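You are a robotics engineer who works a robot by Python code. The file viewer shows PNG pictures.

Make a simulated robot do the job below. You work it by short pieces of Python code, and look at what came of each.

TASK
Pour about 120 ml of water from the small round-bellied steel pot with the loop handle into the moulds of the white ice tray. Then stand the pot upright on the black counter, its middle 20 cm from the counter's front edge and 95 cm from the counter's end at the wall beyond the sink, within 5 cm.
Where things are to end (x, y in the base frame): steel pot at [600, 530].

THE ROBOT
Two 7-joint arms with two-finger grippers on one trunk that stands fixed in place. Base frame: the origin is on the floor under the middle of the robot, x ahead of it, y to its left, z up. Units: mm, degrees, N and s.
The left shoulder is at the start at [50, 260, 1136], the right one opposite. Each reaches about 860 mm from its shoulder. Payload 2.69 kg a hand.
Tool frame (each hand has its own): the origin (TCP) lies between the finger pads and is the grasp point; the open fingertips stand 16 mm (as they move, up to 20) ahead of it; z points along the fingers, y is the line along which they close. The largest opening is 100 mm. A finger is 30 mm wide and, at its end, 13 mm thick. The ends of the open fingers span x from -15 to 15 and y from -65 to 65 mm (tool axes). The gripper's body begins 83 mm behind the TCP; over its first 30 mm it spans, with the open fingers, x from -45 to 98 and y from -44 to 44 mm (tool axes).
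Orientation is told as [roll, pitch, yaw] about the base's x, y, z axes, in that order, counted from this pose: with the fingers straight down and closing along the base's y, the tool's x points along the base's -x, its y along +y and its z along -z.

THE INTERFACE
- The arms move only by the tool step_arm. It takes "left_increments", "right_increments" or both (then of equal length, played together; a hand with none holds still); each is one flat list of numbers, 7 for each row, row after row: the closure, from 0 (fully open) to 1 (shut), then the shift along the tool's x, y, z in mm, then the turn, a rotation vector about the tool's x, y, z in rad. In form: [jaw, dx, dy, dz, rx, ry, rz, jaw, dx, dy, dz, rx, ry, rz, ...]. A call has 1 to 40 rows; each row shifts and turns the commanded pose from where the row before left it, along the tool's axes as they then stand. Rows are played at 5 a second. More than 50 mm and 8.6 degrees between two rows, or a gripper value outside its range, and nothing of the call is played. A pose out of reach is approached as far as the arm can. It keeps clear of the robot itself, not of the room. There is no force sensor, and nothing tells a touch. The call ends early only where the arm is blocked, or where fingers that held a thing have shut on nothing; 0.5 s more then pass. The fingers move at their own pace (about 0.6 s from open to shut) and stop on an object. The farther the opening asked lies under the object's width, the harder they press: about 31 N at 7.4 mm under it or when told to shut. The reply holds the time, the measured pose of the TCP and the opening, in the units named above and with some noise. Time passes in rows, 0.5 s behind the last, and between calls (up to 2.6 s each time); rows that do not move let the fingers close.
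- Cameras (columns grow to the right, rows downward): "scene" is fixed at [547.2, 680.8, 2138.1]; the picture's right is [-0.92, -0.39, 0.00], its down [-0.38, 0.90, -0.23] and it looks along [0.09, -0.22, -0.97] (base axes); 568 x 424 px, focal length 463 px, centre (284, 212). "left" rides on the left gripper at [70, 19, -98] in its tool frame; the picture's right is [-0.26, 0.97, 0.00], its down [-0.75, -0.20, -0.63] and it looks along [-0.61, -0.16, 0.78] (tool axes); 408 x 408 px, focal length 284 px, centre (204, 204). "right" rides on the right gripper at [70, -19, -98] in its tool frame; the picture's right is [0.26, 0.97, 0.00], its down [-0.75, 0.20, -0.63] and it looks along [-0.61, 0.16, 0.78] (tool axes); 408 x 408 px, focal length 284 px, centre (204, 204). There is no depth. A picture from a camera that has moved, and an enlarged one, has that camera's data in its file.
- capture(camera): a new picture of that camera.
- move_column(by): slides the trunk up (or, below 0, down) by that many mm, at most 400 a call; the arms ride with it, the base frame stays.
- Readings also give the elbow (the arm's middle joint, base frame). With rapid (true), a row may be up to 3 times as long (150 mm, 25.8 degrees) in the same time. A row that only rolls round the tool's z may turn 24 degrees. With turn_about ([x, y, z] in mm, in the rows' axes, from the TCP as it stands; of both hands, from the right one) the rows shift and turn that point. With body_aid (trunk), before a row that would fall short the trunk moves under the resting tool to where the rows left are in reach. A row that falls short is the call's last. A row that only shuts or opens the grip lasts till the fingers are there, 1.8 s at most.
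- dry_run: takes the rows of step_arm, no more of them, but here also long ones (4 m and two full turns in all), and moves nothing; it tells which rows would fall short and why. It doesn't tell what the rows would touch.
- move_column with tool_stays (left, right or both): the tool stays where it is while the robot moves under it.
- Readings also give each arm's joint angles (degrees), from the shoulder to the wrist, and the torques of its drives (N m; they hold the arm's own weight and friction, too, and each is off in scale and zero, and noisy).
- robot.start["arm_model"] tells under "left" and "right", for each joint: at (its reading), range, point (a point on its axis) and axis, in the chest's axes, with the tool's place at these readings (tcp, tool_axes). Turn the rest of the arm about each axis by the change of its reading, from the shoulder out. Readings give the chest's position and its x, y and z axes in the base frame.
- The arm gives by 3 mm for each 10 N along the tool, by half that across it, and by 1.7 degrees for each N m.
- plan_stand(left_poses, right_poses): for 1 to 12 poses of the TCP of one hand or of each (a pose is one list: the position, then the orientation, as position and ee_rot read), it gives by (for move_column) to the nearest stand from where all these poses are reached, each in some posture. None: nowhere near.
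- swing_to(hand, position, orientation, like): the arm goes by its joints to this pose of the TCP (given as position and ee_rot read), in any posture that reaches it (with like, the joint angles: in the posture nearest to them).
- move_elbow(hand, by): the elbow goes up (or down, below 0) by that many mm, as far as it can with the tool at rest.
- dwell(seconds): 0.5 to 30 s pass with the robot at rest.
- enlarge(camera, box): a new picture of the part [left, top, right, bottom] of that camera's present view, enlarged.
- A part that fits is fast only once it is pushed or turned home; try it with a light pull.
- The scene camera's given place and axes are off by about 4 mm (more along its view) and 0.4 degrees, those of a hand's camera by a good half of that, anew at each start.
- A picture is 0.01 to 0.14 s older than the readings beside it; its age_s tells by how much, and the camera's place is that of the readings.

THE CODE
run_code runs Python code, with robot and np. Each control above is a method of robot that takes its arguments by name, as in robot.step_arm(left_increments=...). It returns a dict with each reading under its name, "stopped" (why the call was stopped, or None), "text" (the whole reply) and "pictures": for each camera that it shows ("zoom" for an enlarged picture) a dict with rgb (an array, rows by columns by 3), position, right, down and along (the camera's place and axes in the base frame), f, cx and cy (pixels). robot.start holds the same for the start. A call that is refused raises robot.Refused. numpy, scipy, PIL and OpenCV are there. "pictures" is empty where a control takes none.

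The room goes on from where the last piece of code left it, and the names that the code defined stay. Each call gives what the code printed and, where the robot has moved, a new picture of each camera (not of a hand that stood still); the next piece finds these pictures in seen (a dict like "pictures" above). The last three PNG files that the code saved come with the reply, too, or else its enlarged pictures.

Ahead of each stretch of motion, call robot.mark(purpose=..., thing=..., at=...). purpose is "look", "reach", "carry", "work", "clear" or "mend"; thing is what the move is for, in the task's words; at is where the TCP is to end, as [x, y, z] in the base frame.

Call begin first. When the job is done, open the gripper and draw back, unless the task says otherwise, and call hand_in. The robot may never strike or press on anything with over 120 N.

Request:
begin()

```text
The code runs in /workdir/runs/start0.
clock: 0.0
left_position: [374.6, 477.2, 1116.3]
left_ee_rot: [0.0, 0.0, 0.0]
left_gripper_width: 99.9
left_joint angles: [1.6, 116.6, 10.3, 103.9, 118.7, -94.3, 17.1]
left_joint torques: [6.82, 11.22, 7.08, -3.37, -0.01, 0.03, 0.05]
left_elbow: [65.4, 551.9, 1287.9]
right_position: [372.3, 57.6, 1154.1]
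right_ee_rot: [0.0, 0.1, 0.0]
right_gripper_width: 100.0
right_joint angles: [115.4, 2.1, -79.2, 85.6, -65.0, 102.6, -91.3]
right_joint torques: [14.99, 3.34, 5.82, -3.06, 0.12, 0.0, -0.28]
right_elbow: [346.0, -254.9, 1281.8]
trunk travel left (down, up): [-194.0, 128.0]
chest position: [0.4, 0.2, 1137.2]
chest axes: [[1.0, 0.0004, 0.0], [-0.0004, 1.0, 0.0], [0.0, 0.0, 1.0]]
at 0 s; pictures: scene, right, left
```

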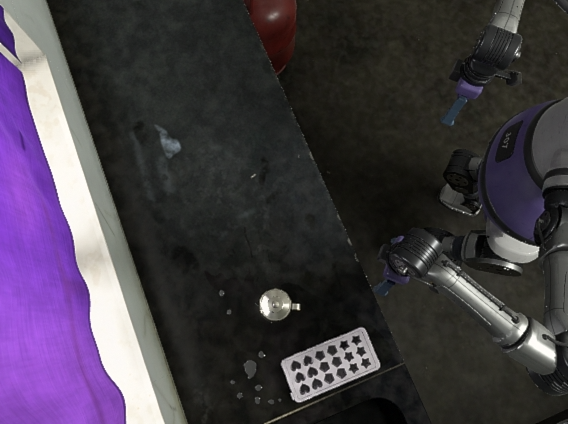

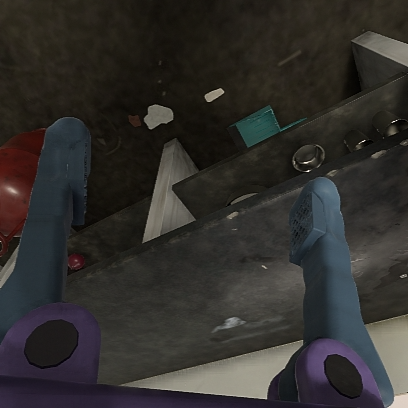

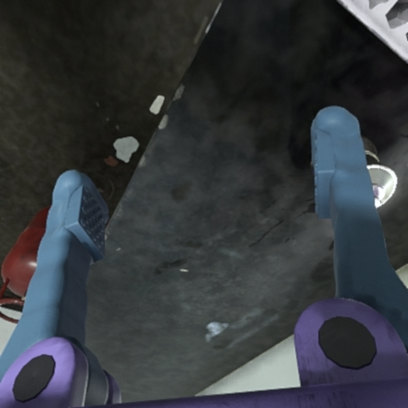

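```python
from PIL import Image
print(robot.start.keys())
for k,v in robot.start['pictures'].items():
    print(k,{a:(b if a!='rgb' else b.shape) for a,b in v.items()})
print(robot.start['arm_model'])
z1=robot.enlarge(camera='scene',box=[240,270,320,340])
z2=robot.enlarge(camera='scene',box=[270,315,390,410])
print(z1['text'],z2['text'])
for z in (z1,z2):
    for k,v in z['pictures'].items():
        print(k,{a:(b if a!='rgb' else b.shape) for a,b in v.items()})
```

```text
dict_keys(['stopped', 'text', 'clock', 'left_position', 'left_ee_rot', 'left_gripper_width', 'left_joint angles', 'left_joint torques', 'left_elbow', 'right_position', 'right_ee_rot', 'right_gripper_width', 'right_joint angles', 'right_joint torques', 'right_elbow', 'trunk travel left (down, up)', 'chest position', 'chest axes', 'pictures', 'arm_model'])
scene {'position': array([ 547.2,  680.8, 2138.1]), 'right': array([-0.9208, -0.39  ,  0.    ]), 'down': array([-0.3792,  0.8952, -0.2342]), 'along': array([ 0.0914, -0.2157, -0.9722]), 'f': 463.0, 'cx': 284.0, 'cy': 212.0, 'age_s': 0.047, 'rgb': (424, 568, 3)}
right {'position': array([ 301. ,   39. , 1254.2]), 'right': array([-0.2585,  0.966 ,  0.0011]), 'down': array([0.7508, 0.2001, 0.6294]), 'along': array([ 0.6078,  0.1636, -0.777 ]), 'f': 283.7, 'cx': 204.0, 'cy': 204.0, 'age_s': 0.032, 'rgb': (408, 408, 3)}
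left {'position': array([ 305.1,  494.4, 1213.8]), 'right': array([0.2562, 0.9666, 0.0014]), 'down': array([ 0.7506, -0.1999,  0.6298]), 'along': array([ 0.609 , -0.1602, -0.7768]), 'f': 283.7, 'cx': 204.0, 'cy': 204.0, 'age_s': 0.024, 'rgb': (408, 408, 3)}
{'left': {'at': [1.61, 116.61, 10.34, 103.85, 118.74, -94.28, 17.14], 'range': [[-66.0, 170.0], [-23.0, 147.0], [-147.0, 147.0], [2.0, 144.0], [-164.0, 164.0], [-115.0, 115.0], [-172.0, 172.0]], 'point': [[50.0, 191.4, 0.0], [50.0, 260.0, 0.0], [48.8, 348.5, 44.3], [65.4, 553.4, 151.5], [167.5, 540.5, 168.8], [375.0, 476.9, 185.2], [375.0, 476.9, 130.2]], 'axis': [[0.0, -1.0, 0.0], [0.9996, 0.0, 0.028], [0.0126, -0.894, -0.4478], [0.2041, 0.4407, -0.8741], [-0.9534, 0.2921, -0.0753], [-0.293, -0.9561, -0.0004], [-0.0007, -0.0002, 1.0]], 'slides': [False, False, False, False, False, False, False], 'tcp': [375.1, 476.9, -19.8], 'tool_axes': [[-1.0, -0.0018, -0.0007], [-0.0018, 1.0, 0.0002], [0.0007, 0.0002, -1.0]]}, 'right': {'at': [115.41, 2.15, -79.2, 85.57, -64.96, 102.56, -91.35], 'range': [[-66.0, 170.0], [-23.0, 147.0], [-147.0, 147.0], [2.0, 144.0], [-164.0, 164.0], [-115.0, 115.0], [-172.0, 172.0]], 'point': [[50.0, -191.4, 0.0], [50.0, -260.0, 0.0], [139.4, -263.7, 42.4], [346.9, -252.7, 145.2], [367.3, -155.1, 175.7], [372.2, 57.3, 223.1], [372.2, 57.3, 168.1]], 'axis': [[0.0, -1.0, 0.0], [0.4291, 0.0, -0.9033], [0.9026, -0.0374, 0.4288], [-0.4278, -0.1873, 0.8843], [0.0226, 0.9758, 0.2176], [-0.9997, 0.0232, -0.0002], [0.0002, 0.0001, -1.0]], 'slides': [False, False, False, False, False, False, False], 'tcp': [372.3, 57.3, 18.1], 'tool_axes': [[-1.0, -0.0003, -0.0002], [-0.0003, 1.0, 0.0001], [0.0002, 0.0001, -1.0]]}}
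6.06 times; it has an f, cx and cy of its own 4.46 times; it has an f, cx and cy of its own
zoom {'position': array([ 547.2,  680.8, 2138.1]), 'right': array([-0.9208, -0.39  ,  0.    ]), 'down': array([-0.3792,  0.8952, -0.2342]), 'along': array([ 0.0914, -0.2157, -0.9722]), 'f': 2804.3, 'cx': 308.2, 'cy': -351.3, 'age_s': 0.047, 'rgb': (424, 568, 3)}
zoom {'position': array([ 547.2,  680.8, 2138.1]), 'right': array([-0.9208, -0.39  ,  0.    ]), 'down': array([-0.3792,  0.8952, -0.2342]), 'along': array([ 0.0914, -0.2157, -0.9722]), 'f': 2066.3, 'cx': 78.7, 'cy': -459.7, 'age_s': 0.047, 'rgb': (424, 568, 3)}
at 0 s; pictures: 002_zoom.png, 003_zoom.png
```

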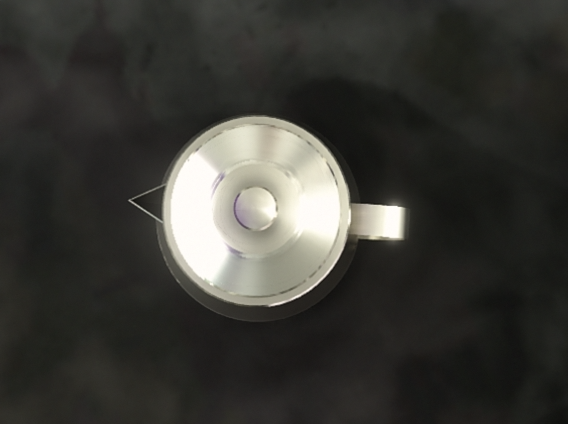

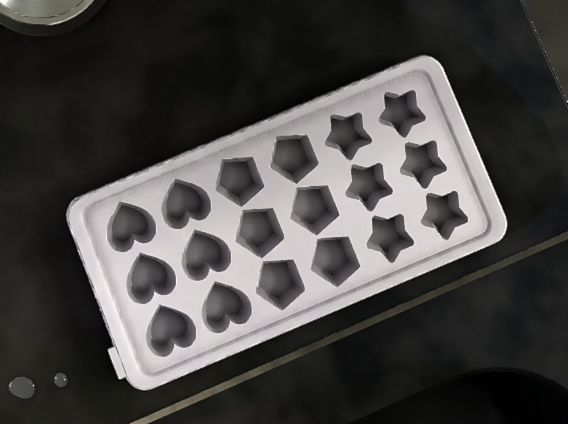

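```python
P0=robot.start['pictures']
zp=z1['pictures']['zoom']; zt=z2['pictures']['zoom']
zl1=robot.enlarge(camera='left',box=[330,125,408,225])['pictures']['zoom']
zl2=robot.enlarge(camera='left',box=[320,0,408,80])['pictures']['zoom']
zs=robot.enlarge(camera='scene',box=[200,250,440,424])['pictures']['zoom']
```

```text
at 0 s; pictures: 004_zoom.png, 005_zoom.png, 006_zoom.png
```

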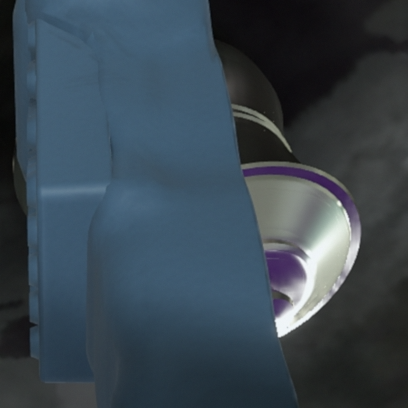

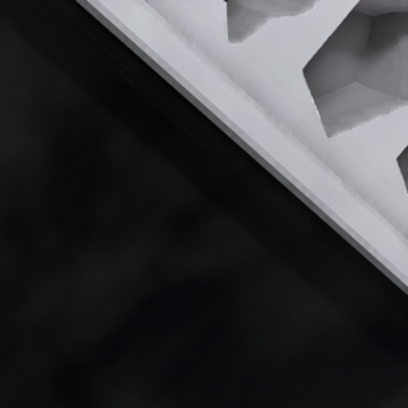

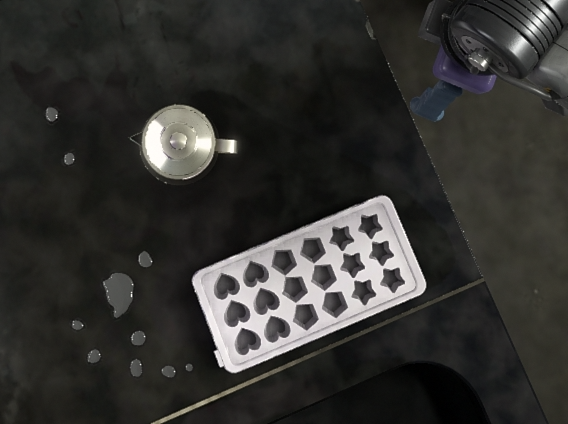

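```python
import cv2
from scipy.spatial.transform import Rotation as Rot
np.set_printoptions(precision=2,suppress=True)
def ray(c,u,v):
    d=c['along']+c['right']*(u-c['cx'])/c['f']+c['down']*(v-c['cy'])/c['f']
    return np.array(c['position']),d/np.linalg.norm(d)
def onz(c,u,v,z):
    o,d=ray(c,u,v); return o+d*(z-o[2])/d[2]
def proj(c,p):
    q=np.asarray(p,float)-c['position']
    w=q@c['along']
    return np.stack([c['cx']+c['f']*(q@c['right'])/w,c['cy']+c['f']*(q@c['down'])/w],-1)
def tri(*obs):
    A=np.zeros((3,3));b=np.zeros(3);rs=[]
    for c,u,v in obs:
        o,d=ray(c,u,v);M=np.eye(3)-np.outer(d,d);A+=M;b+=M@o;rs.append((o,M))
    p=np.linalg.solve(A,b)
    return p,[np.linalg.norm(M@(p-o)) for o,M in rs]
def save(c,name,s=2,gamma=1.0):
    im=c['rgb'] if isinstance(c,dict) else c
    im=(255*(im/255.)**gamma).astype(np.uint8)
    Image.fromarray(im).resize((int(im.shape[1]*s),int(im.shape[0]*s)),Image.LANCZOS).save(name)
for z in (800,850,875,900,925):
    print(z,onz(P0['scene'],249,10,z),onz(zs,485,281,z),onz(P0['left'],221,2,z),onz(P0['left'],120,205,z),onz(P0['right'],408,142,z),onz(P0['right'],70,278,z))
save(P0['scene'],'a.png',2,0.6);save(P0['left'],'b.png',2,0.6);save(P0['right'],'c.png',2,0.6)
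```

```text
800 [1049.28 -206.29  800.  ] [198.59 649.54 800.  ] [335.47 507.93 800.  ] [591.18 255.67 800.  ] [429.16 443.86 800.  ] [ 986.53 -139.08  800.  ]
850 [1030.52 -173.15  850.  ] [211.62 650.7  850.  ] [331.8  506.29 850.  ] [556.61 284.52 850.  ] [415.06 399.29 850.  ] [ 911.07 -119.48  850.  ]
875 [1021.14 -156.57  875.  ] [218.13 651.29 875.  ] [329.96 505.48 875.  ] [539.33 298.94 875.  ] [408.   377.01 875.  ] [ 873.33 -109.67  875.  ]
900 [1011.75 -140.    900.  ] [224.65 651.87 900.  ] [328.13 504.66 900.  ] [522.04 313.37 900.  ] [400.95 354.72 900.  ] [835.6  -99.87 900.  ]
925 [1002.37 -123.42  925.  ] [231.16 652.46 925.  ] [326.29 503.84 925.  ] [504.76 327.79 925.  ] [393.89 332.44 925.  ] [797.87 -90.07 925.  ]
at 0 s; pictures: a.png, b.png, c.png
```

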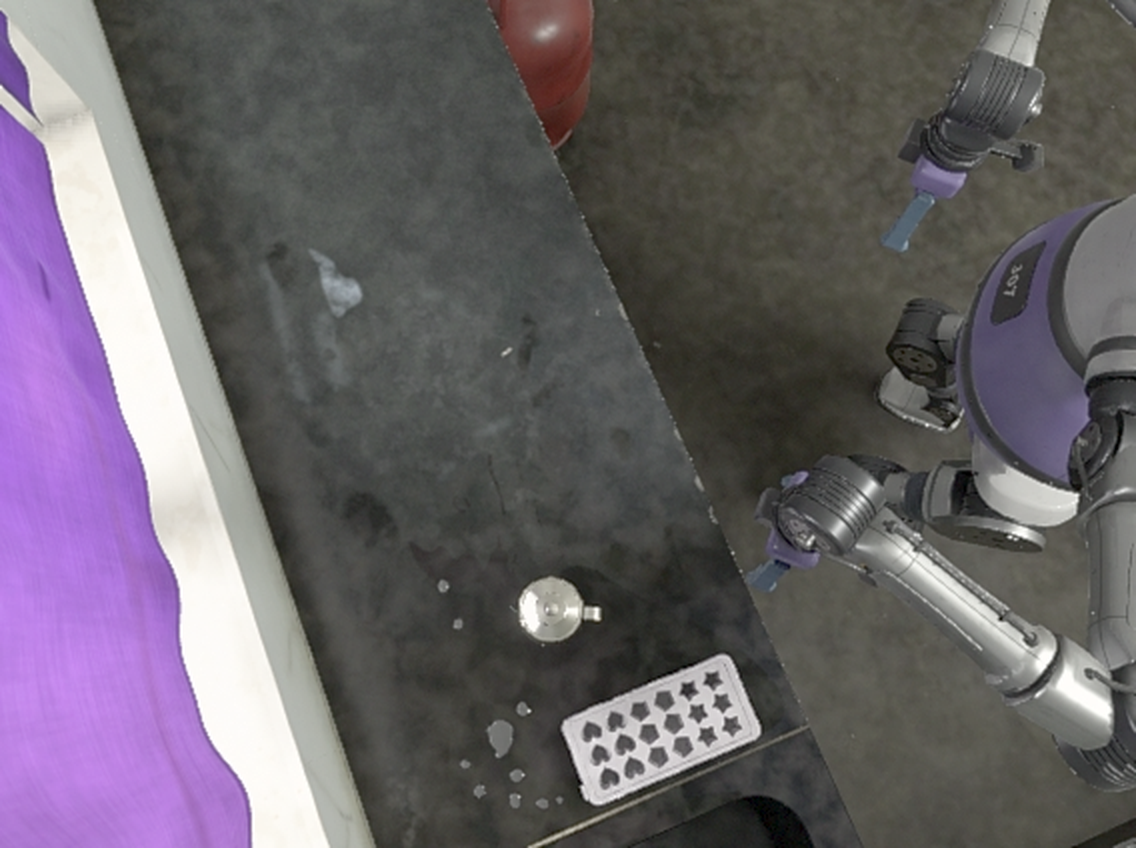

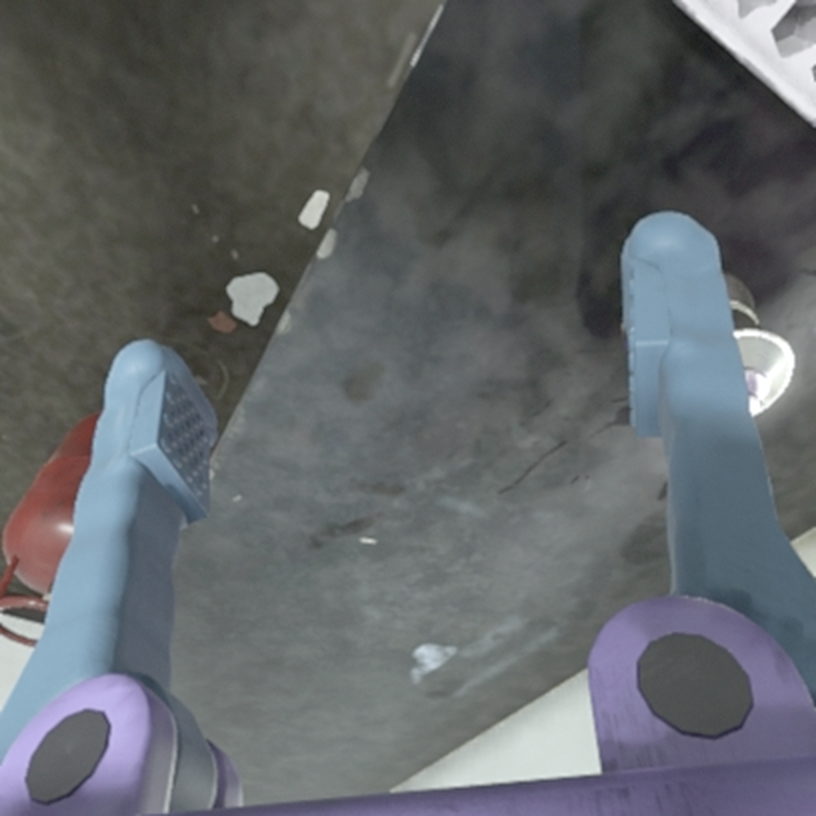

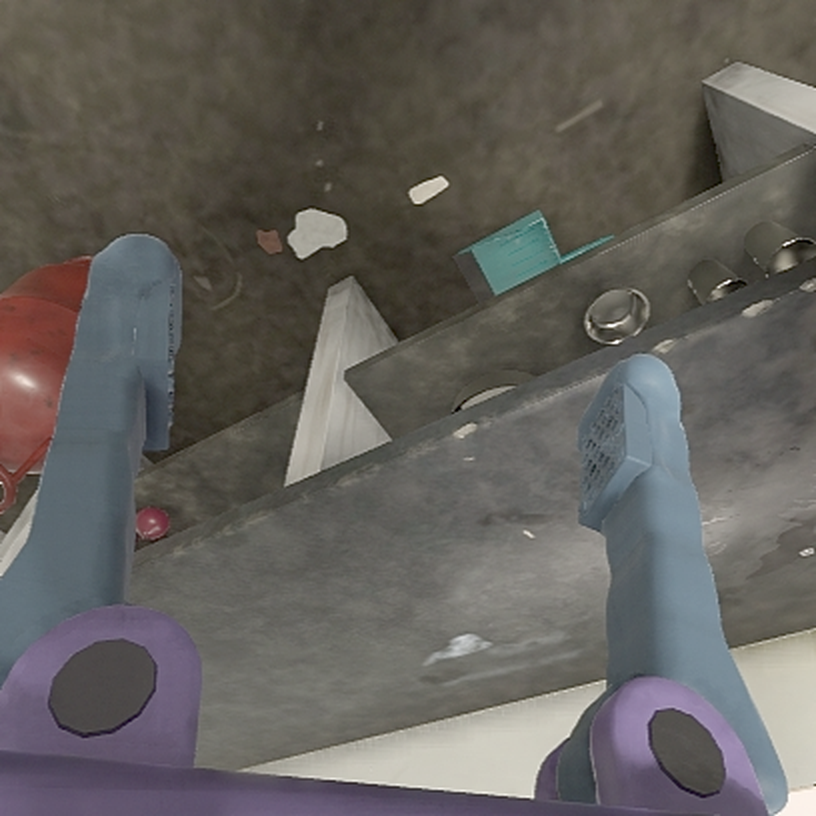

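```python
def zoom(cam,u,v,h=34):
    W,H=(568,424) if cam=='scene' else (408,408)
    w=h*W/H
    l=min(max(u-w,0),W-2*w);t=min(max(v-h,0),H-2*h)
    return robot.enlarge(camera=cam,box=[int(round(l)),int(round(t)),int(round(l+2*w)),int(round(t+2*h))])['pictures']['zoom']
a=zoom('scene',253,175);b=zoom('left',184,270);c=zoom('right',264,267)
print(tri((P0['scene'],253.2,175.8),(P0['left'],184,270.4),(P0['right'],264.6,267.2)))
print(tri((P0['scene'],349,241),(P0['left'],163.5,122),(P0['right'],379,154)))
```

```text
(array([796.85, 321.27, 814.55]), [np.float64(3.3078734005838757), np.float64(4.292291393372648), np.float64(3.418018643923258)])
(array([458.56, 394.68, 813.9 ]), [np.float64(6.153902733987202), np.float64(4.993627729103695), np.float64(3.1652830469186015)])
at 0 s; pictures: 007_zoom.png, 008_zoom.png, 009_zoom.png
```

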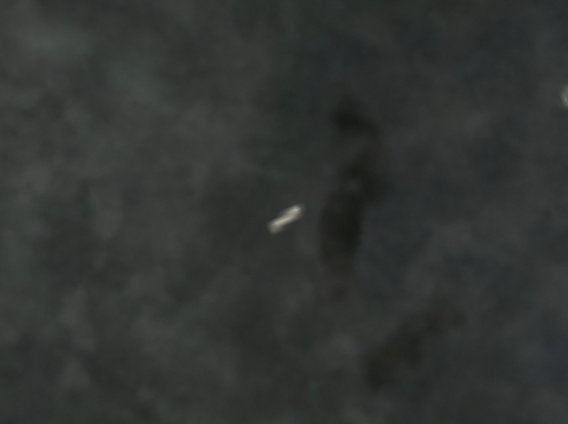

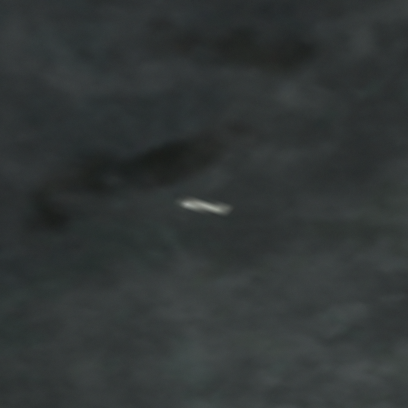

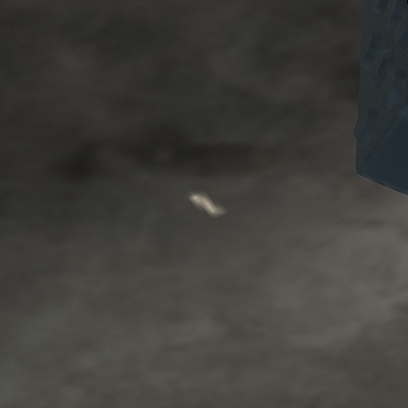

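```python
print(tri((a,286,218.5),(b,204,206.5),(c,206,204)))
print(tri((b,204,206.5),(c,206,204)))
ZC=815
for z in (880,900,915,930,950):
    C=onz(zp,257,211,z)
    print(z,'ctr',C,'r',np.linalg.norm(onz(zp,351,211,z)-onz(zp,163,211,z))/2,'spout',onz(zp,129,201,z),'handle end',onz(zp,408,223,z),'hw',np.linalg.norm(onz(zp,390,206,z)-onz(zp,388,239,z)))
    pts=[onz(zl1,u,v,z) for u,v in [(243,165),(300,165),(340,183),(360,225),(345,275),(310,315),(280,336)]]
    print('   ',[round(np.linalg.norm(p-C),1) for p in pts])
for z in (835,845):
  print([onz(zt,u,v,z) for u,v in [(62,203),(437,50),(513,238),(133,396)]])
print(onz(P0['scene'],244,0,ZC),onz(zs,485,281,ZC),proj(P0['scene'],[600,530,ZC]))
save(zp,'a.png',2,0.55);save(zt,'b.png',2,1)
```

```text
(array([796.77, 321.21, 814.13]), [np.float64(2.7574959739127394), np.float64(3.9478857252899506), np.float64(2.924361350516686)])
(array([790.32, 320.87, 818.2 ]), [np.float64(2.1339953018748976), np.float64(2.133995301875031)])
880 ctr [586.92 644.9  880.  ] r 41.378059652822124 spout [640.55 662.92 880.  ] handle end [523.74 623.76 880.  ] hw 14.260560158851757
    [np.float64(31.4), np.float64(39.8), np.float64(47.9), np.float64(56.1), np.float64(61.5), np.float64(63.9), np.float64(64.3)]
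900 ctr [586.29 645.47 900.  ] r 40.720273154883614 spout [639.07 663.21 900.  ] handle end [524.11 624.67 900.  ] hw 14.033860211965928
    [np.float64(42.9), np.float64(43.4), np.float64(43.9), np.float64(43.5), np.float64(42.6), np.float64(41.9), np.float64(41.6)]
915 ctr [585.82 645.9  915.  ] r 40.226933281429716 spout [637.95 663.42 915.  ] handle end [524.39 625.35 915.  ] hw 13.863835251801618
    [np.float64(53.8), np.float64(50.8), np.float64(46.5), np.float64(39.3), np.float64(31.4), np.float64(26.1), np.float64(24.5)]
930 ctr [585.34 646.33 930.  ] r 39.73359340797585 spout [636.84 663.63 930.  ] handle end [524.67 626.03 930.  ] hw 13.69381029163724
    [np.float64(65.7), np.float64(60.5), np.float64(53.3), np.float64(41.1), np.float64(26.5), np.float64(13.5), np.float64(7.6)]
950 ctr [584.71 646.9  950.  ] r 39.075806910037336 spout [635.36 663.92 950.  ] handle end [525.04 626.94 950.  ] hw 13.46711034475141
    [np.float64(82.3), np.float64(75.7), np.float64(66.6), np.float64(51.6), np.float64(34.4), np.float64(20.3), np.float64(15.4)]
[array([518.86, 773.57, 835.  ]), array([342.49, 601.72, 835.  ]), array([261.89, 686.5 , 835.  ]), array([437.71, 857.25, 835.  ])]
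[array([519.08, 772.86, 845.  ]), array([344.06, 602.33, 845.  ]), array([264.08, 686.46, 845.  ]), array([438.55, 855.89, 845.  ])]
[1074.29 -224.61  815.  ] [202.5  649.89 815.  ] [287.57 266.16]
at 0 s; pictures: a.png, b.png
```

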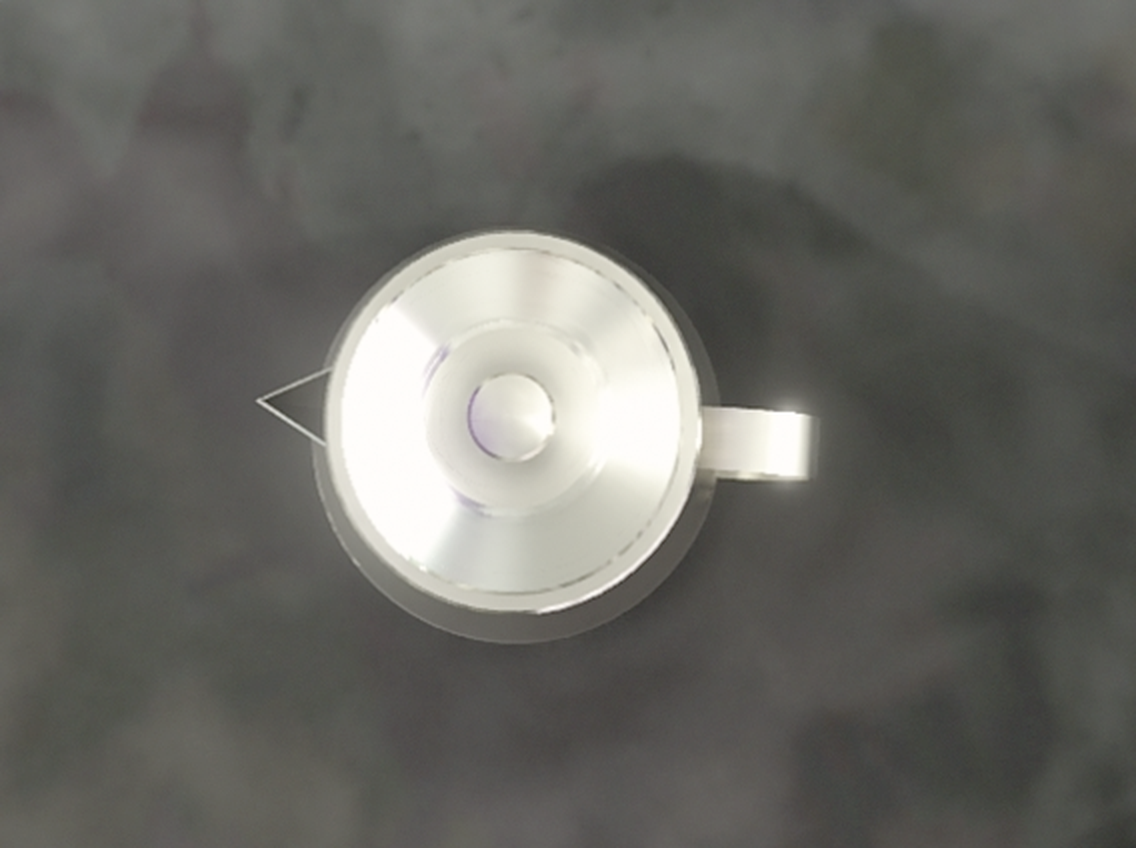

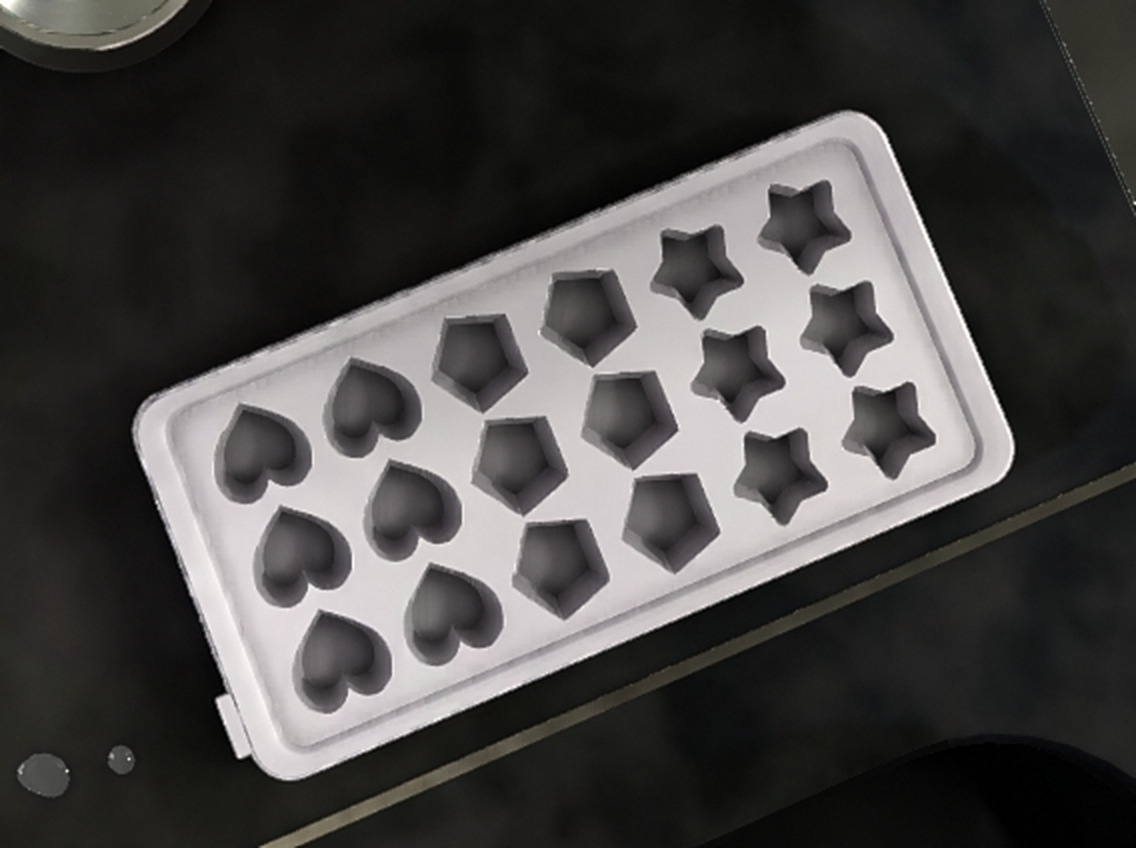

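```python
from scipy.spatial.transform import Slerp
R0=np.diag([-1.,1,-1])
def Rof(rpy): return Rot.from_euler('xyz',rpy,degrees=True).as_matrix()@R0
def rpyof(R): return Rot.from_matrix(R@R0.T).as_euler('xyz',degrees=True)
cmd={'p':np.array([374.9,477.1,1116.6]),'R':Rof([0,0,0]),'j':0.0}
def rows_of(poses,start=None):
    s=start or cmd
    p,R=s['p'].copy(),s['R'].copy();out=[]
    for (q,Q,j) in poses:
        out+= [float(j)]+list(map(float,R.T@(q-p)))+list(map(float,Rot.from_matrix(R.T@Q).as_rotvec()))
        p,R=q,Q
    return out
def ease(n):
    t=np.arange(1,n+1)/n
    return 0.5-0.5*np.cos(np.pi*t)
def line(p1,R1,j1,n,start=None,lin=False):
    s=start or cmd
    sl=Slerp([0,1],Rot.from_matrix([s['R'],R1]))
    ts=np.arange(1,n+1)/n if lin else ease(n)
    return [(s['p']+(np.array(p1,float)-s['p'])*t,sl(min(t,1)).as_matrix(),s['j']+(j1-s['j'])*t) for t in ts]
LOG=[]
def play(poses,quiet=False):
    r=robot.step_arm(left_increments=rows_of(poses))
    cmd['p'],cmd['R'],cmd['j']=poses[-1][0].copy(),poses[-1][1].copy(),poses[-1][2]
    LOG.append(r)
    if not quiet or r['stopped']:
        print('t',r['clock'],'stopped',r['stopped'],'cmd',cmd['p'],rpyof(cmd['R']))
        for k in ('left_position','left_ee_rot','left_gripper_width','left_joint angles','left_joint torques','left_elbow','chest position'): print('  ',k,r.get(k))
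    return r
hd=np.radians(18.5);u=np.array([np.cos(hd),np.sin(hd),0])
G=np.array([586.3,645.5,872])-58*u
Rg=Rof([0,-45,18.5])
pre=G-80*Rg[:,2]
print(G,pre)
seq=[(pre,Rg,0.4),(G,Rg,0.4),(G+[0,0,70],Rg,1),
 (np.array([400,740,950.]),Rof([0,-15,44]),1),(np.array([400,740,960.]),Rof([0,15,44]),1),(np.array([300,600,960.]),Rof([0,25,44]),1),(np.array([300,600,960.]),Rof([0,40,44]),1)]
print(robot.dry_run(left_increments=rows_of(seq))['text'])
print(robot.plan_stand(left_poses=[list(map(float,p))+list(map(float,rpyof(R))) for p,R,j in seq])['text'])
r=robot.capture(camera='left');print(r.keys(),r['text'])
```

```text
[531.3 627.1 872. ] [477.65 609.15 928.57]
every row is in reach
by: None
dict_keys(['stopped', 'text', 'taken', 'pictures']) taken
at 0 s; pictures: scene
```

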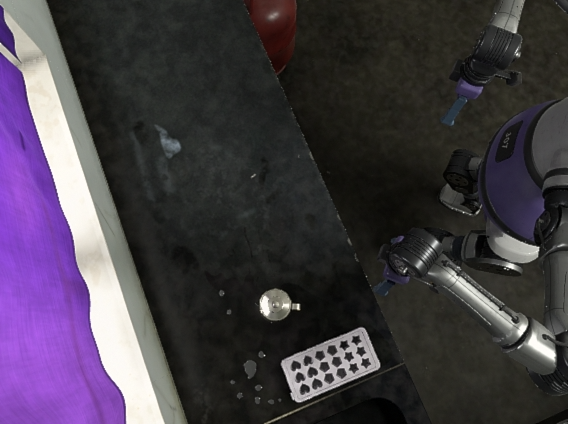

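```python
for p,R,j in seq:
    print(p,rpyof(R),robot.plan_stand(left_poses=[list(map(float,p))+list(map(float,rpyof(R)))])['text'])
AM=robot.start['arm_model']['left']
def fk(q,chest=np.array([0.4,0.2,1137.2]),full=False):
    T=np.eye(4);pts=[];axs=[];Ts=[]
    for i in range(7):
        a=np.array(AM['axis'][i]);a=a/np.linalg.norm(a);p=np.array(AM['point'][i])
        pts.append(T[:3,:3]@p+T[:3,3]+chest);axs.append(T[:3,:3]@a)
        Ri=Rot.from_rotvec(a*np.radians(q[i]-AM['at'][i])).as_matrix()
        Ti=np.eye(4);Ti[:3,:3]=Ri;Ti[:3,3]=p-Ri@p
        T=T@Ti;Ts.append(T.copy())
    P=T[:3,:3]@np.array(AM['tcp'])+T[:3,3]+chest;R=T[:3,:3]@np.array(AM['tool_axes']).T
    return (P,R,np.array(pts),np.array(axs)) if full else (P,R)
from scipy.optimize import least_squares
rng_=np.array(AM['range'])
def ik(p,R,q0,chest=np.array([0.4,0.2,1137.2])):
    def f(q):
        P,Q=fk(q,chest)
        return np.r_[P-p,300*Rot.from_matrix(Q.T@R).as_rotvec(),0.02*(q-q0)]
    s=least_squares(f,np.clip(q0,rng_[:,0]+1,rng_[:,1]-1),bounds=(rng_[:,0],rng_[:,1]))
    return s.x,np.linalg.norm(s.fun[:6])
q=np.array(AM['at'])
for p,R,j in seq:
    q,e=ik(p,R,q);print(q,round(e,2),fk(q,full=True)[2][3])
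```

```text
[477.65 609.15 928.57] [  0.  -45.   18.5] by: 0.0
[531.3 627.1 872. ] [  0.  -45.   18.5] by: 0.0
[531.3 627.1 942. ] [  0.  -45.   18.5] by: 0.0
[400. 740. 950.] [ -0. -15.  44.] by: 0.0
[400. 740. 960.] [ 0. 15. 44.] by: None
[300. 600. 960.] [-0. 25. 44.] by: 0.0
[300. 600. 960.] [-0. 40. 44.] by: 0.0
[ 13.73 104.08 -36.94 105.79  57.58 -28.97  55.92] 0.04 [  49.63  583.16 1207.69]
[ 21.84  83.52 -36.34  90.73  55.69 -36.52  39.94] 0.01 [  83.55  586.73 1097.75]
[ 25.95  87.93 -32.64  93.97  63.42 -43.61  35.25] 0.0 [  75.44  589.56 1124.19]
[ 28.22  93.16 -30.08  74.51  86.22 -75.65  27.88] 0.01 [  61.75  590.21 1152.61]
[  82.     61.68  -50.47   21.23   58.14 -112.6     0.04] 0.08 [ 220.55  543.4  1126.13]
[  68.77   93.92  -68.95   84.7   106.41 -110.23   37.74] 0.02 [  49.3   590.66 1145.35]
[ -27.15  110.3    -3.46   71.04  134.9  -104.83   22.43] 0.04 [ 119.87  570.08 1228.95]
at 0 s; pictures: scene
```

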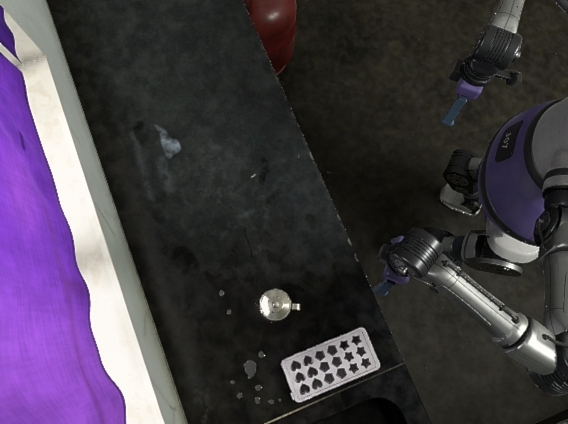

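```python
robot.mark(purpose='reach',thing='loop handle of the small steel pot',at=[531,627,872])
r=play(line([436,566,985],Rof([0,-36,18.5]),0.0,11))
P1=robot.capture(camera='left')['pictures']['left']
print({k:v for k,v in P1.items() if k!='rgb'})
uv=proj(P1,[580,643,865]);print(uv)
v1=zoom('left',uv[0],uv[1],70)
save(v1,'a.png',2.5,0.7)
```

```text
t 2.7 stopped None cmd [436. 566. 985.] [ -0.  -36.   18.5]
   left_position [435.1, 565.5, 984.9]
   left_ee_rot [0.0, -36.1, 18.5]
   left_gripper_width 99.9
   left_joint angles [31.2, 109.0, -41.0, 115.4, 76.6, -46.6, 43.7]
   left_joint torques [4.5, 10.62, 8.15, -1.42, -0.49, 0.42, 0.07]
   left_elbow [13.5, 577.4, 1223.1]
   chest position [0.3, 0.2, 1137.2]
{'position': array([ 321.3,  546.4, 1023. ]), 'right': array([-0.11,  0.98,  0.15]), 'down': array([ 0.29, -0.11,  0.95]), 'along': array([ 0.95,  0.15, -0.27]), 'f': 283.7, 'cx': 204.0, 'cy': 204.0, 'age_s': 0.035}
[244.05 122.63]
at 3 s; pictures: scene, left, a.png
```

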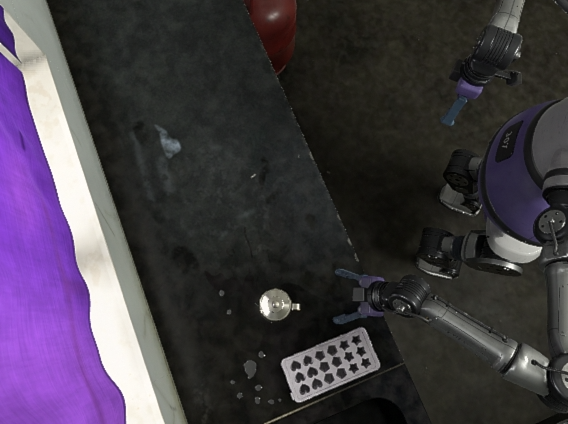

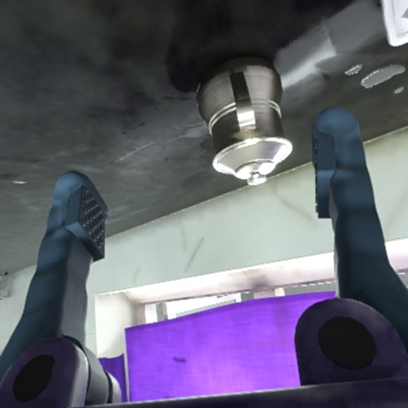

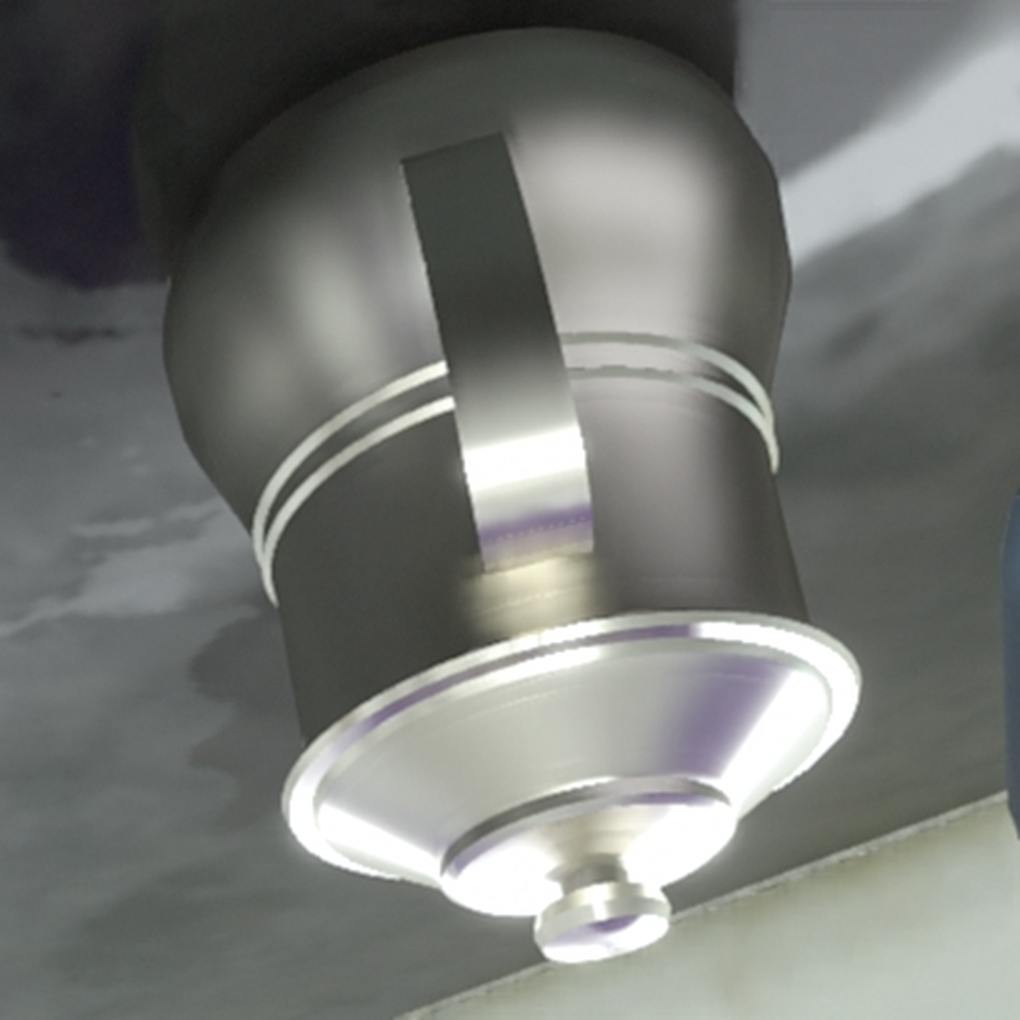

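```python
S1=seen['scene']
rim1=np.array([(283,808),(300,752),(400,682),(540,630),(690,612),(800,622),(860,685),(835,742),(320,863)])/2.5
rim0=np.array([(243,165),(300,165),(340,183),(360,225),(345,275),(310,315),(280,336)])
rims=np.array([(326,420),(513,231),(701,425),(513,612),(380,288),(646,288),(646,556),(380,556)])/2
def fitrim(obs):
    def f(x):
        out=[]
        for c,pts,w in obs:
            out+=[w*(np.linalg.norm(onz(c,u_,v_,x[2])[:2]-x[:2])-x[3]) for u_,v_ in pts]
        return out
    s=least_squares(f,[586,645,900,41]);return s.x,s.fun
print(fitrim([(v1,rim1,1),(zl1,rim0,1)]))
print(fitrim([(v1,rim1,1),(zp,rims,1)]))
for z in (895,900,905):
    s=least_squares(lambda x:[np.linalg.norm(onz(v1,a_,b_,z)[:2]-x[:2])-x[2] for a_,b_ in rim1],[586,645,41]);print(z,s.x,s.fun)
print('knob',tri((v1,603/2.5,935/2.5),(zp,256,209)))
sp1=zoom('left',20,182)
dr1=zoom('left',374,78)
drs=zoom('scene',232,325,55)
```

```text
(array([579.65, 642.97, 906.36,  41.37]), array([-0.93,  0.3 ,  0.18,  0.49, -0.45, -0.08, -0.73, -0.15,  0.58,
       -0.34,  0.1 ,  0.58,  0.57,  0.14, -0.1 , -0.16]))
(array([586.24, 645.21, 903.05,  41.33]), array([-0.11,  0.86,  0.54,  0.87,  0.08,  0.75,  0.64,  1.58,  1.95,
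       -0.61, -0.85, -1.  , -1.02, -0.63, -1.24, -1.03, -0.77]))
895 [604.76 652.12  45.25] [-1.12  0.22  0.13  0.56 -0.37  0.14 -0.44  0.23  0.64]
900 [593.69 647.99  43.48] [-1.07  0.21  0.12  0.54 -0.35  0.14 -0.42  0.22  0.61]
905 [582.62 643.86  41.71] [-1.03  0.21  0.12  0.51 -0.34  0.13 -0.4   0.22  0.59]
knob (array([586.13, 645.54, 930.27]), [np.float64(0.21146745258573993), np.float64(0.2114674525856682)])
at 3 s; pictures: 026_zoom.png, 027_zoom.png, 028_zoom.png
```

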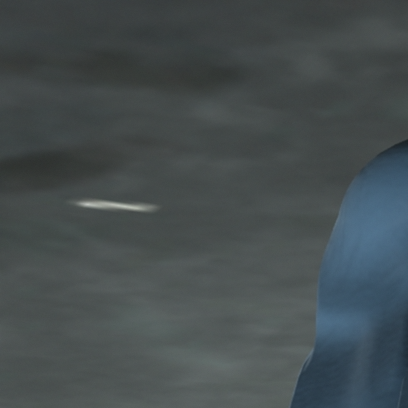

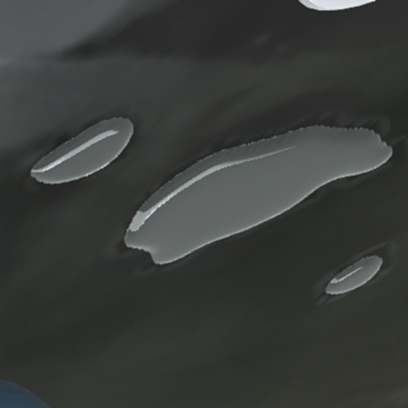

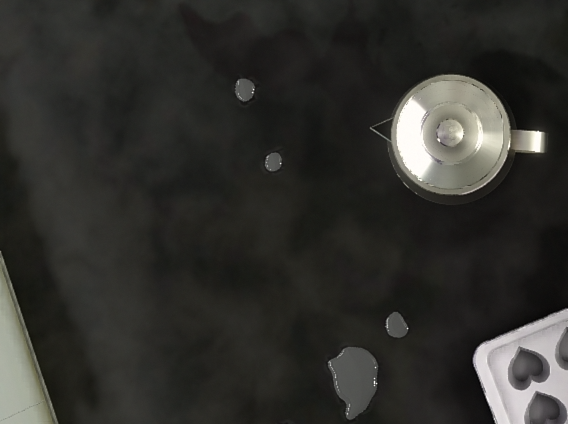

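```python
print('speck',tri((sp1,115,206),(a,286,218.5)),tri((sp1,115,206),(b,204,206.5)))
print('drop',tri((dr1,83,151),(drs,397,325)))
C=np.array([585.5,645.0])
def dens(p,n=20):
    p=np.array(p,float);return np.concatenate([np.linspace(p[i],p[i+1],n) for i in range(len(p)-1)])
L=dens([(303,742),(277,604),(252,535),(215,482),(186,438),(168,385),(163,335),(170,280),(190,225),(222,168),(270,122),(330,83),(400,50),(450,36)])/2.5
Rr=dens([(808,620),(777,470),(773,400),(783,330),(792,270),(786,220),(775,170),(745,120),(710,78),(660,47),(600,30),(540,25),(490,29),(450,36)])/2.5
for z in range(812,903,4):
    print(z,[round(min(np.linalg.norm(onz(v1,a_,b_,z)[:2]-C) for a_,b_ in S),1) for S in (L,Rr)])
def oncyl(c,u_,v_,r):
    o,d=ray(c,u_,v_);q=o[:2]-C;A=d[:2]@d[:2];B=q@d[:2];D=B*B-A*(q@q-r*r);return o+d*(-B-np.sqrt(D))/A
w=np.array([-u[1],u[0],0])
def loc(p): q=p-np.r_[C,0];return np.array([q@u,q@w,q[2]])
for nm,pp,r_ in [('low',[(403,160),(501,133)],45),('top',[(484,571),(593,550)],38),('hl',[(464,465),(582,440)],63)]:
    print(nm,[loc(oncyl(v1,a_/2.5,b_/2.5,r_)) for a_,b_ in pp])
h1=zoom('left',243,102,36)
save(h1,'a.png',2.5,0.6)
```

```text
speck (array([799.1 , 317.95, 812.27]), [np.float64(2.5072952357854965), np.float64(2.5072952357855858)]) (array([787.65, 321.  , 817.48]), [np.float64(0.22113875725516535), np.float64(0.22113875725522972)])
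drop (array([571.06, 781.96, 812.03]), [np.float64(1.5492213060764257), np.float64(1.5492213060763207)])
812 [np.float64(39.8), np.float64(40.3)]
816 [np.float64(43.5), np.float64(44.7)]
820 [np.float64(45.5), np.float64(46.6)]
824 [np.float64(46.7), np.float64(47.6)]
828 [np.float64(47.2), np.float64(48.0)]
832 [np.float64(47.0), np.float64(47.8)]
836 [np.float64(46.1), np.float64(47.3)]
840 [np.float64(44.6), np.float64(45.8)]
844 [np.float64(43.1), np.float64(44.4)]
848 [np.float64(41.5), np.float64(43.0)]
852 [np.float64(39.9), np.float64(41.5)]
856 [np.float64(38.8), np.float64(40.2)]
860 [np.float64(38.2), np.float64(39.5)]
864 [np.float64(37.6), np.float64(38.9)]
868 [np.float64(36.9), np.float64(38.2)]
872 [np.float64(36.8), np.float64(37.9)]
876 [np.float64(36.7), np.float64(37.8)]
880 [np.float64(36.7), np.float64(37.6)]
884 [np.float64(36.7), np.float64(37.4)]
888 [np.float64(36.6), np.float64(37.3)]
892 [np.float64(36.6), np.float64(37.1)]
896 [np.float64(37.2), np.float64(37.4)]
900 [np.float64(39.7), np.float64(39.6)]
low [array([-44.65,  -5.57, 832.99]), array([-44.34,   7.68, 832.79])]
top [array([-37.49,  -6.19, 891.11]), array([-37.19,   7.82, 891.72])]
hl [array([-62.69,  -6.28, 890.64]), array([-62.54,   7.56, 891.17])]
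at 3 s; pictures: a.png
```

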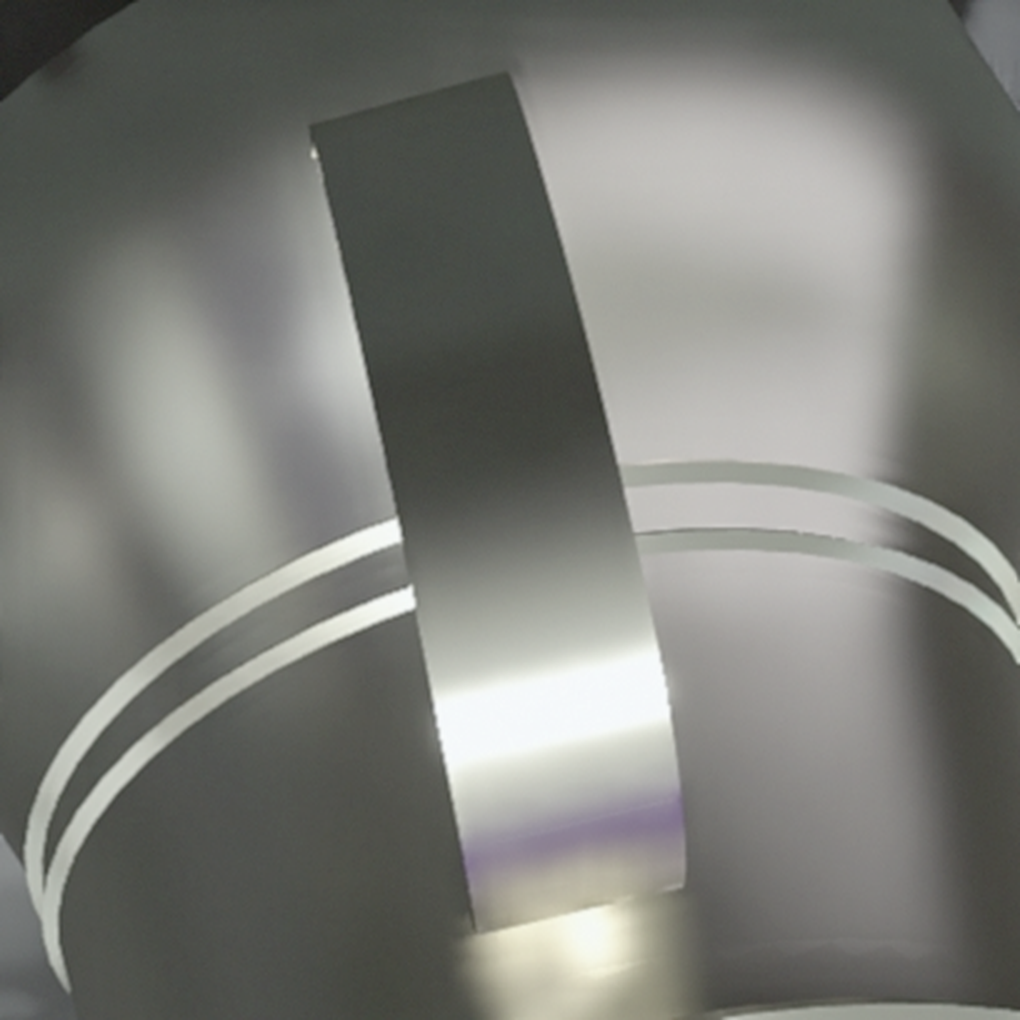

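```python
from scipy.ndimage import map_coordinates, gaussian_filter
def avgzoom(cam,u_,v_,h,n=4):
    zs_=[zoom(cam,u_,v_,h) for i in range(n)]
    z=dict(zs_[0]);z['rgb']=np.mean([q['rgb'] for q in zs_],0);return z
g=gaussian_filter(h1['rgb'].astype(float).mean(2)**0.6,0.7)
Lg=np.array([(311,128),(345,280),(402,540),(436,705),(475,930)])/2.5
Rg_=np.array([(511,72),(568,260),(621,480),(663,665),(680,800),(686,885)])/2.5
def edge(G_):
    out=[]
    for v_ in np.arange(int(G_[0,1])+2,int(G_[-1,1])-1):
        u0=np.interp(v_,G_[:,1],G_[:,0]);us=u0+np.arange(-4,4,0.1)
        pr=map_coordinates(g,[np.full_like(us,v_),us],order=3);d=np.abs(np.gradient(pr));out.append((us[d.argmax()]+.5,v_+.5))
    return np.array(out)
EL,ER=edge(Lg),edge(Rg_)
def angs(E):
    D=np.array([ray(h1,*e)[1] for e in E]);f_=D@u;l_=D@w;z_=D[:,2]
    return np.arctan2(z_,f_),l_/np.hypot(f_,z_)
aL,tL=angs(EL);aR,tR=angs(ER)
o=loc(h1['position']);print(o)
pL=np.polyfit(aL,tL,6);pR=np.polyfit(aR,tR,6)
for an in np.linspace(max(aL.min(),aR.min()),min(aL.max(),aR.max()),14):
    wd=np.polyval(pR,an)-np.polyval(pL,an);D=13.6/wd
    print(round(np.degrees(an),1),np.array([o[0]+D*np.cos(an),o[1]+D*(np.polyval(pR,an)+np.polyval(pL,an))/2,o[2]+D*np.sin(an)]))
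zp1=zoom('scene',280,305,35)
print([loc(onz(zp1,*q,880)) for q in [(408,207),(406,239),(352,203.5),(350,235)]],loc(onz(zp1,129,201,898)))
```

```text
[-281.83   -9.67 1023.  ]
-38.6 [-50.52   0.71 838.08]
-37.8 [-53.13   0.85 845.29]
-37.1 [-56.35   0.87 852.74]
-36.3 [-58.7    0.87 859.3 ]
-35.5 [-60.08   0.88 864.98]
-34.7 [-60.97   0.88 870.17]
-33.9 [-61.82   0.85 875.21]
-33.1 [-62.87   0.79 880.27]
-32.3 [-63.89   0.7  885.19]
-31.5 [-64.3    0.62 889.62]
-30.7 [-63.27   0.57 893.1 ]
-29.9 [-59.91   0.57 895.22]
-29.1 [-53.63   0.62 895.77]
-28.3 [-44.69   0.62 895.05]
[array([-64.94,  -7.42, 880.  ]), array([-65.02,   6.44, 880.  ]), array([-40.18,  -7.02, 880.  ]), array([-40.31,   6.63, 880.  ])] [ 56.89   0.22 898.  ]
at 3 s; pictures: 030_zoom.png
```

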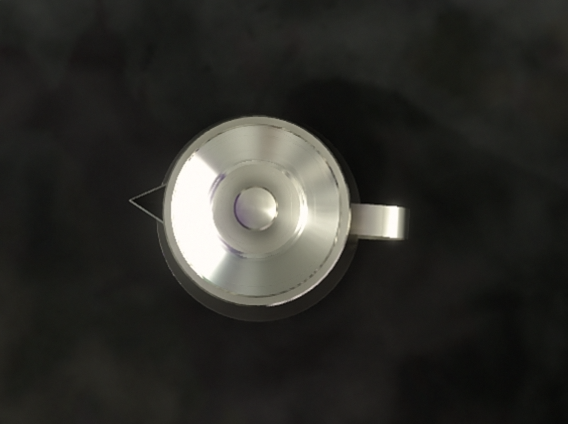

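```python
def bez(ctrl,R1,j1,n,rot_end=1.0,rot_start=0.0,start=None):
    s=start or cmd
    pts=[s['p']]+[np.array(c_,float) for c_ in ctrl]
    sl=Slerp([0,1],Rot.from_matrix([s['R'],R1]));out=[]
    for t in ease(n):
        q=list(pts)
        while len(q)>1: q=[q[i]*(1-t)+q[i+1]*t for i in range(len(q)-1)]
        k=float(np.clip((t-rot_start)/(rot_end-rot_start),0,1))
        out.append((q[0],sl(k).as_matrix(),s['j']+(j1-s['j'])*k))
    return out
G=np.r_[C,880]-63.5*u+0.6*w
Rg=Rof([0,-58,18.5])
ps=bez([G-55*Rg[:,2],G],Rg,0.6,12,rot_end=0.85)
print(robot.dry_run(left_increments=rows_of(ps))['text'])
robot.mark(purpose='reach',thing='loop handle of the small steel pot',at=list(map(float,G)))
r=play(ps)
P2=robot.capture(camera='left')['pictures']['left']
v2=zoom('left',205,200,110)
save(v2,'a.png',2.5,0.7)
s2=zoom('scene',300,310,50);save(s2,'b.png',1.6,0.7)
```

```text
every row is in reach
t 5.4 stopped None cmd [525.09 625.42 880.  ] [ -0.  -58.   18.5]
   left_position [524.3, 625.3, 881.2]
   left_ee_rot [0.2, -58.1, 18.3]
   left_gripper_width 40.0
   left_joint angles [32.7, 89.3, -57.8, 96.5, 19.4, -24.2, 79.5]
   left_joint torques [7.45, 11.92, 8.24, -0.07, -0.45, 0.11, 0.04]
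   left_elbow [71.0, 591.9, 1124.9]
   chest position [0.5, 0.2, 1137.2]
at 5 s; pictures: scene, left, a.png, b.png
```

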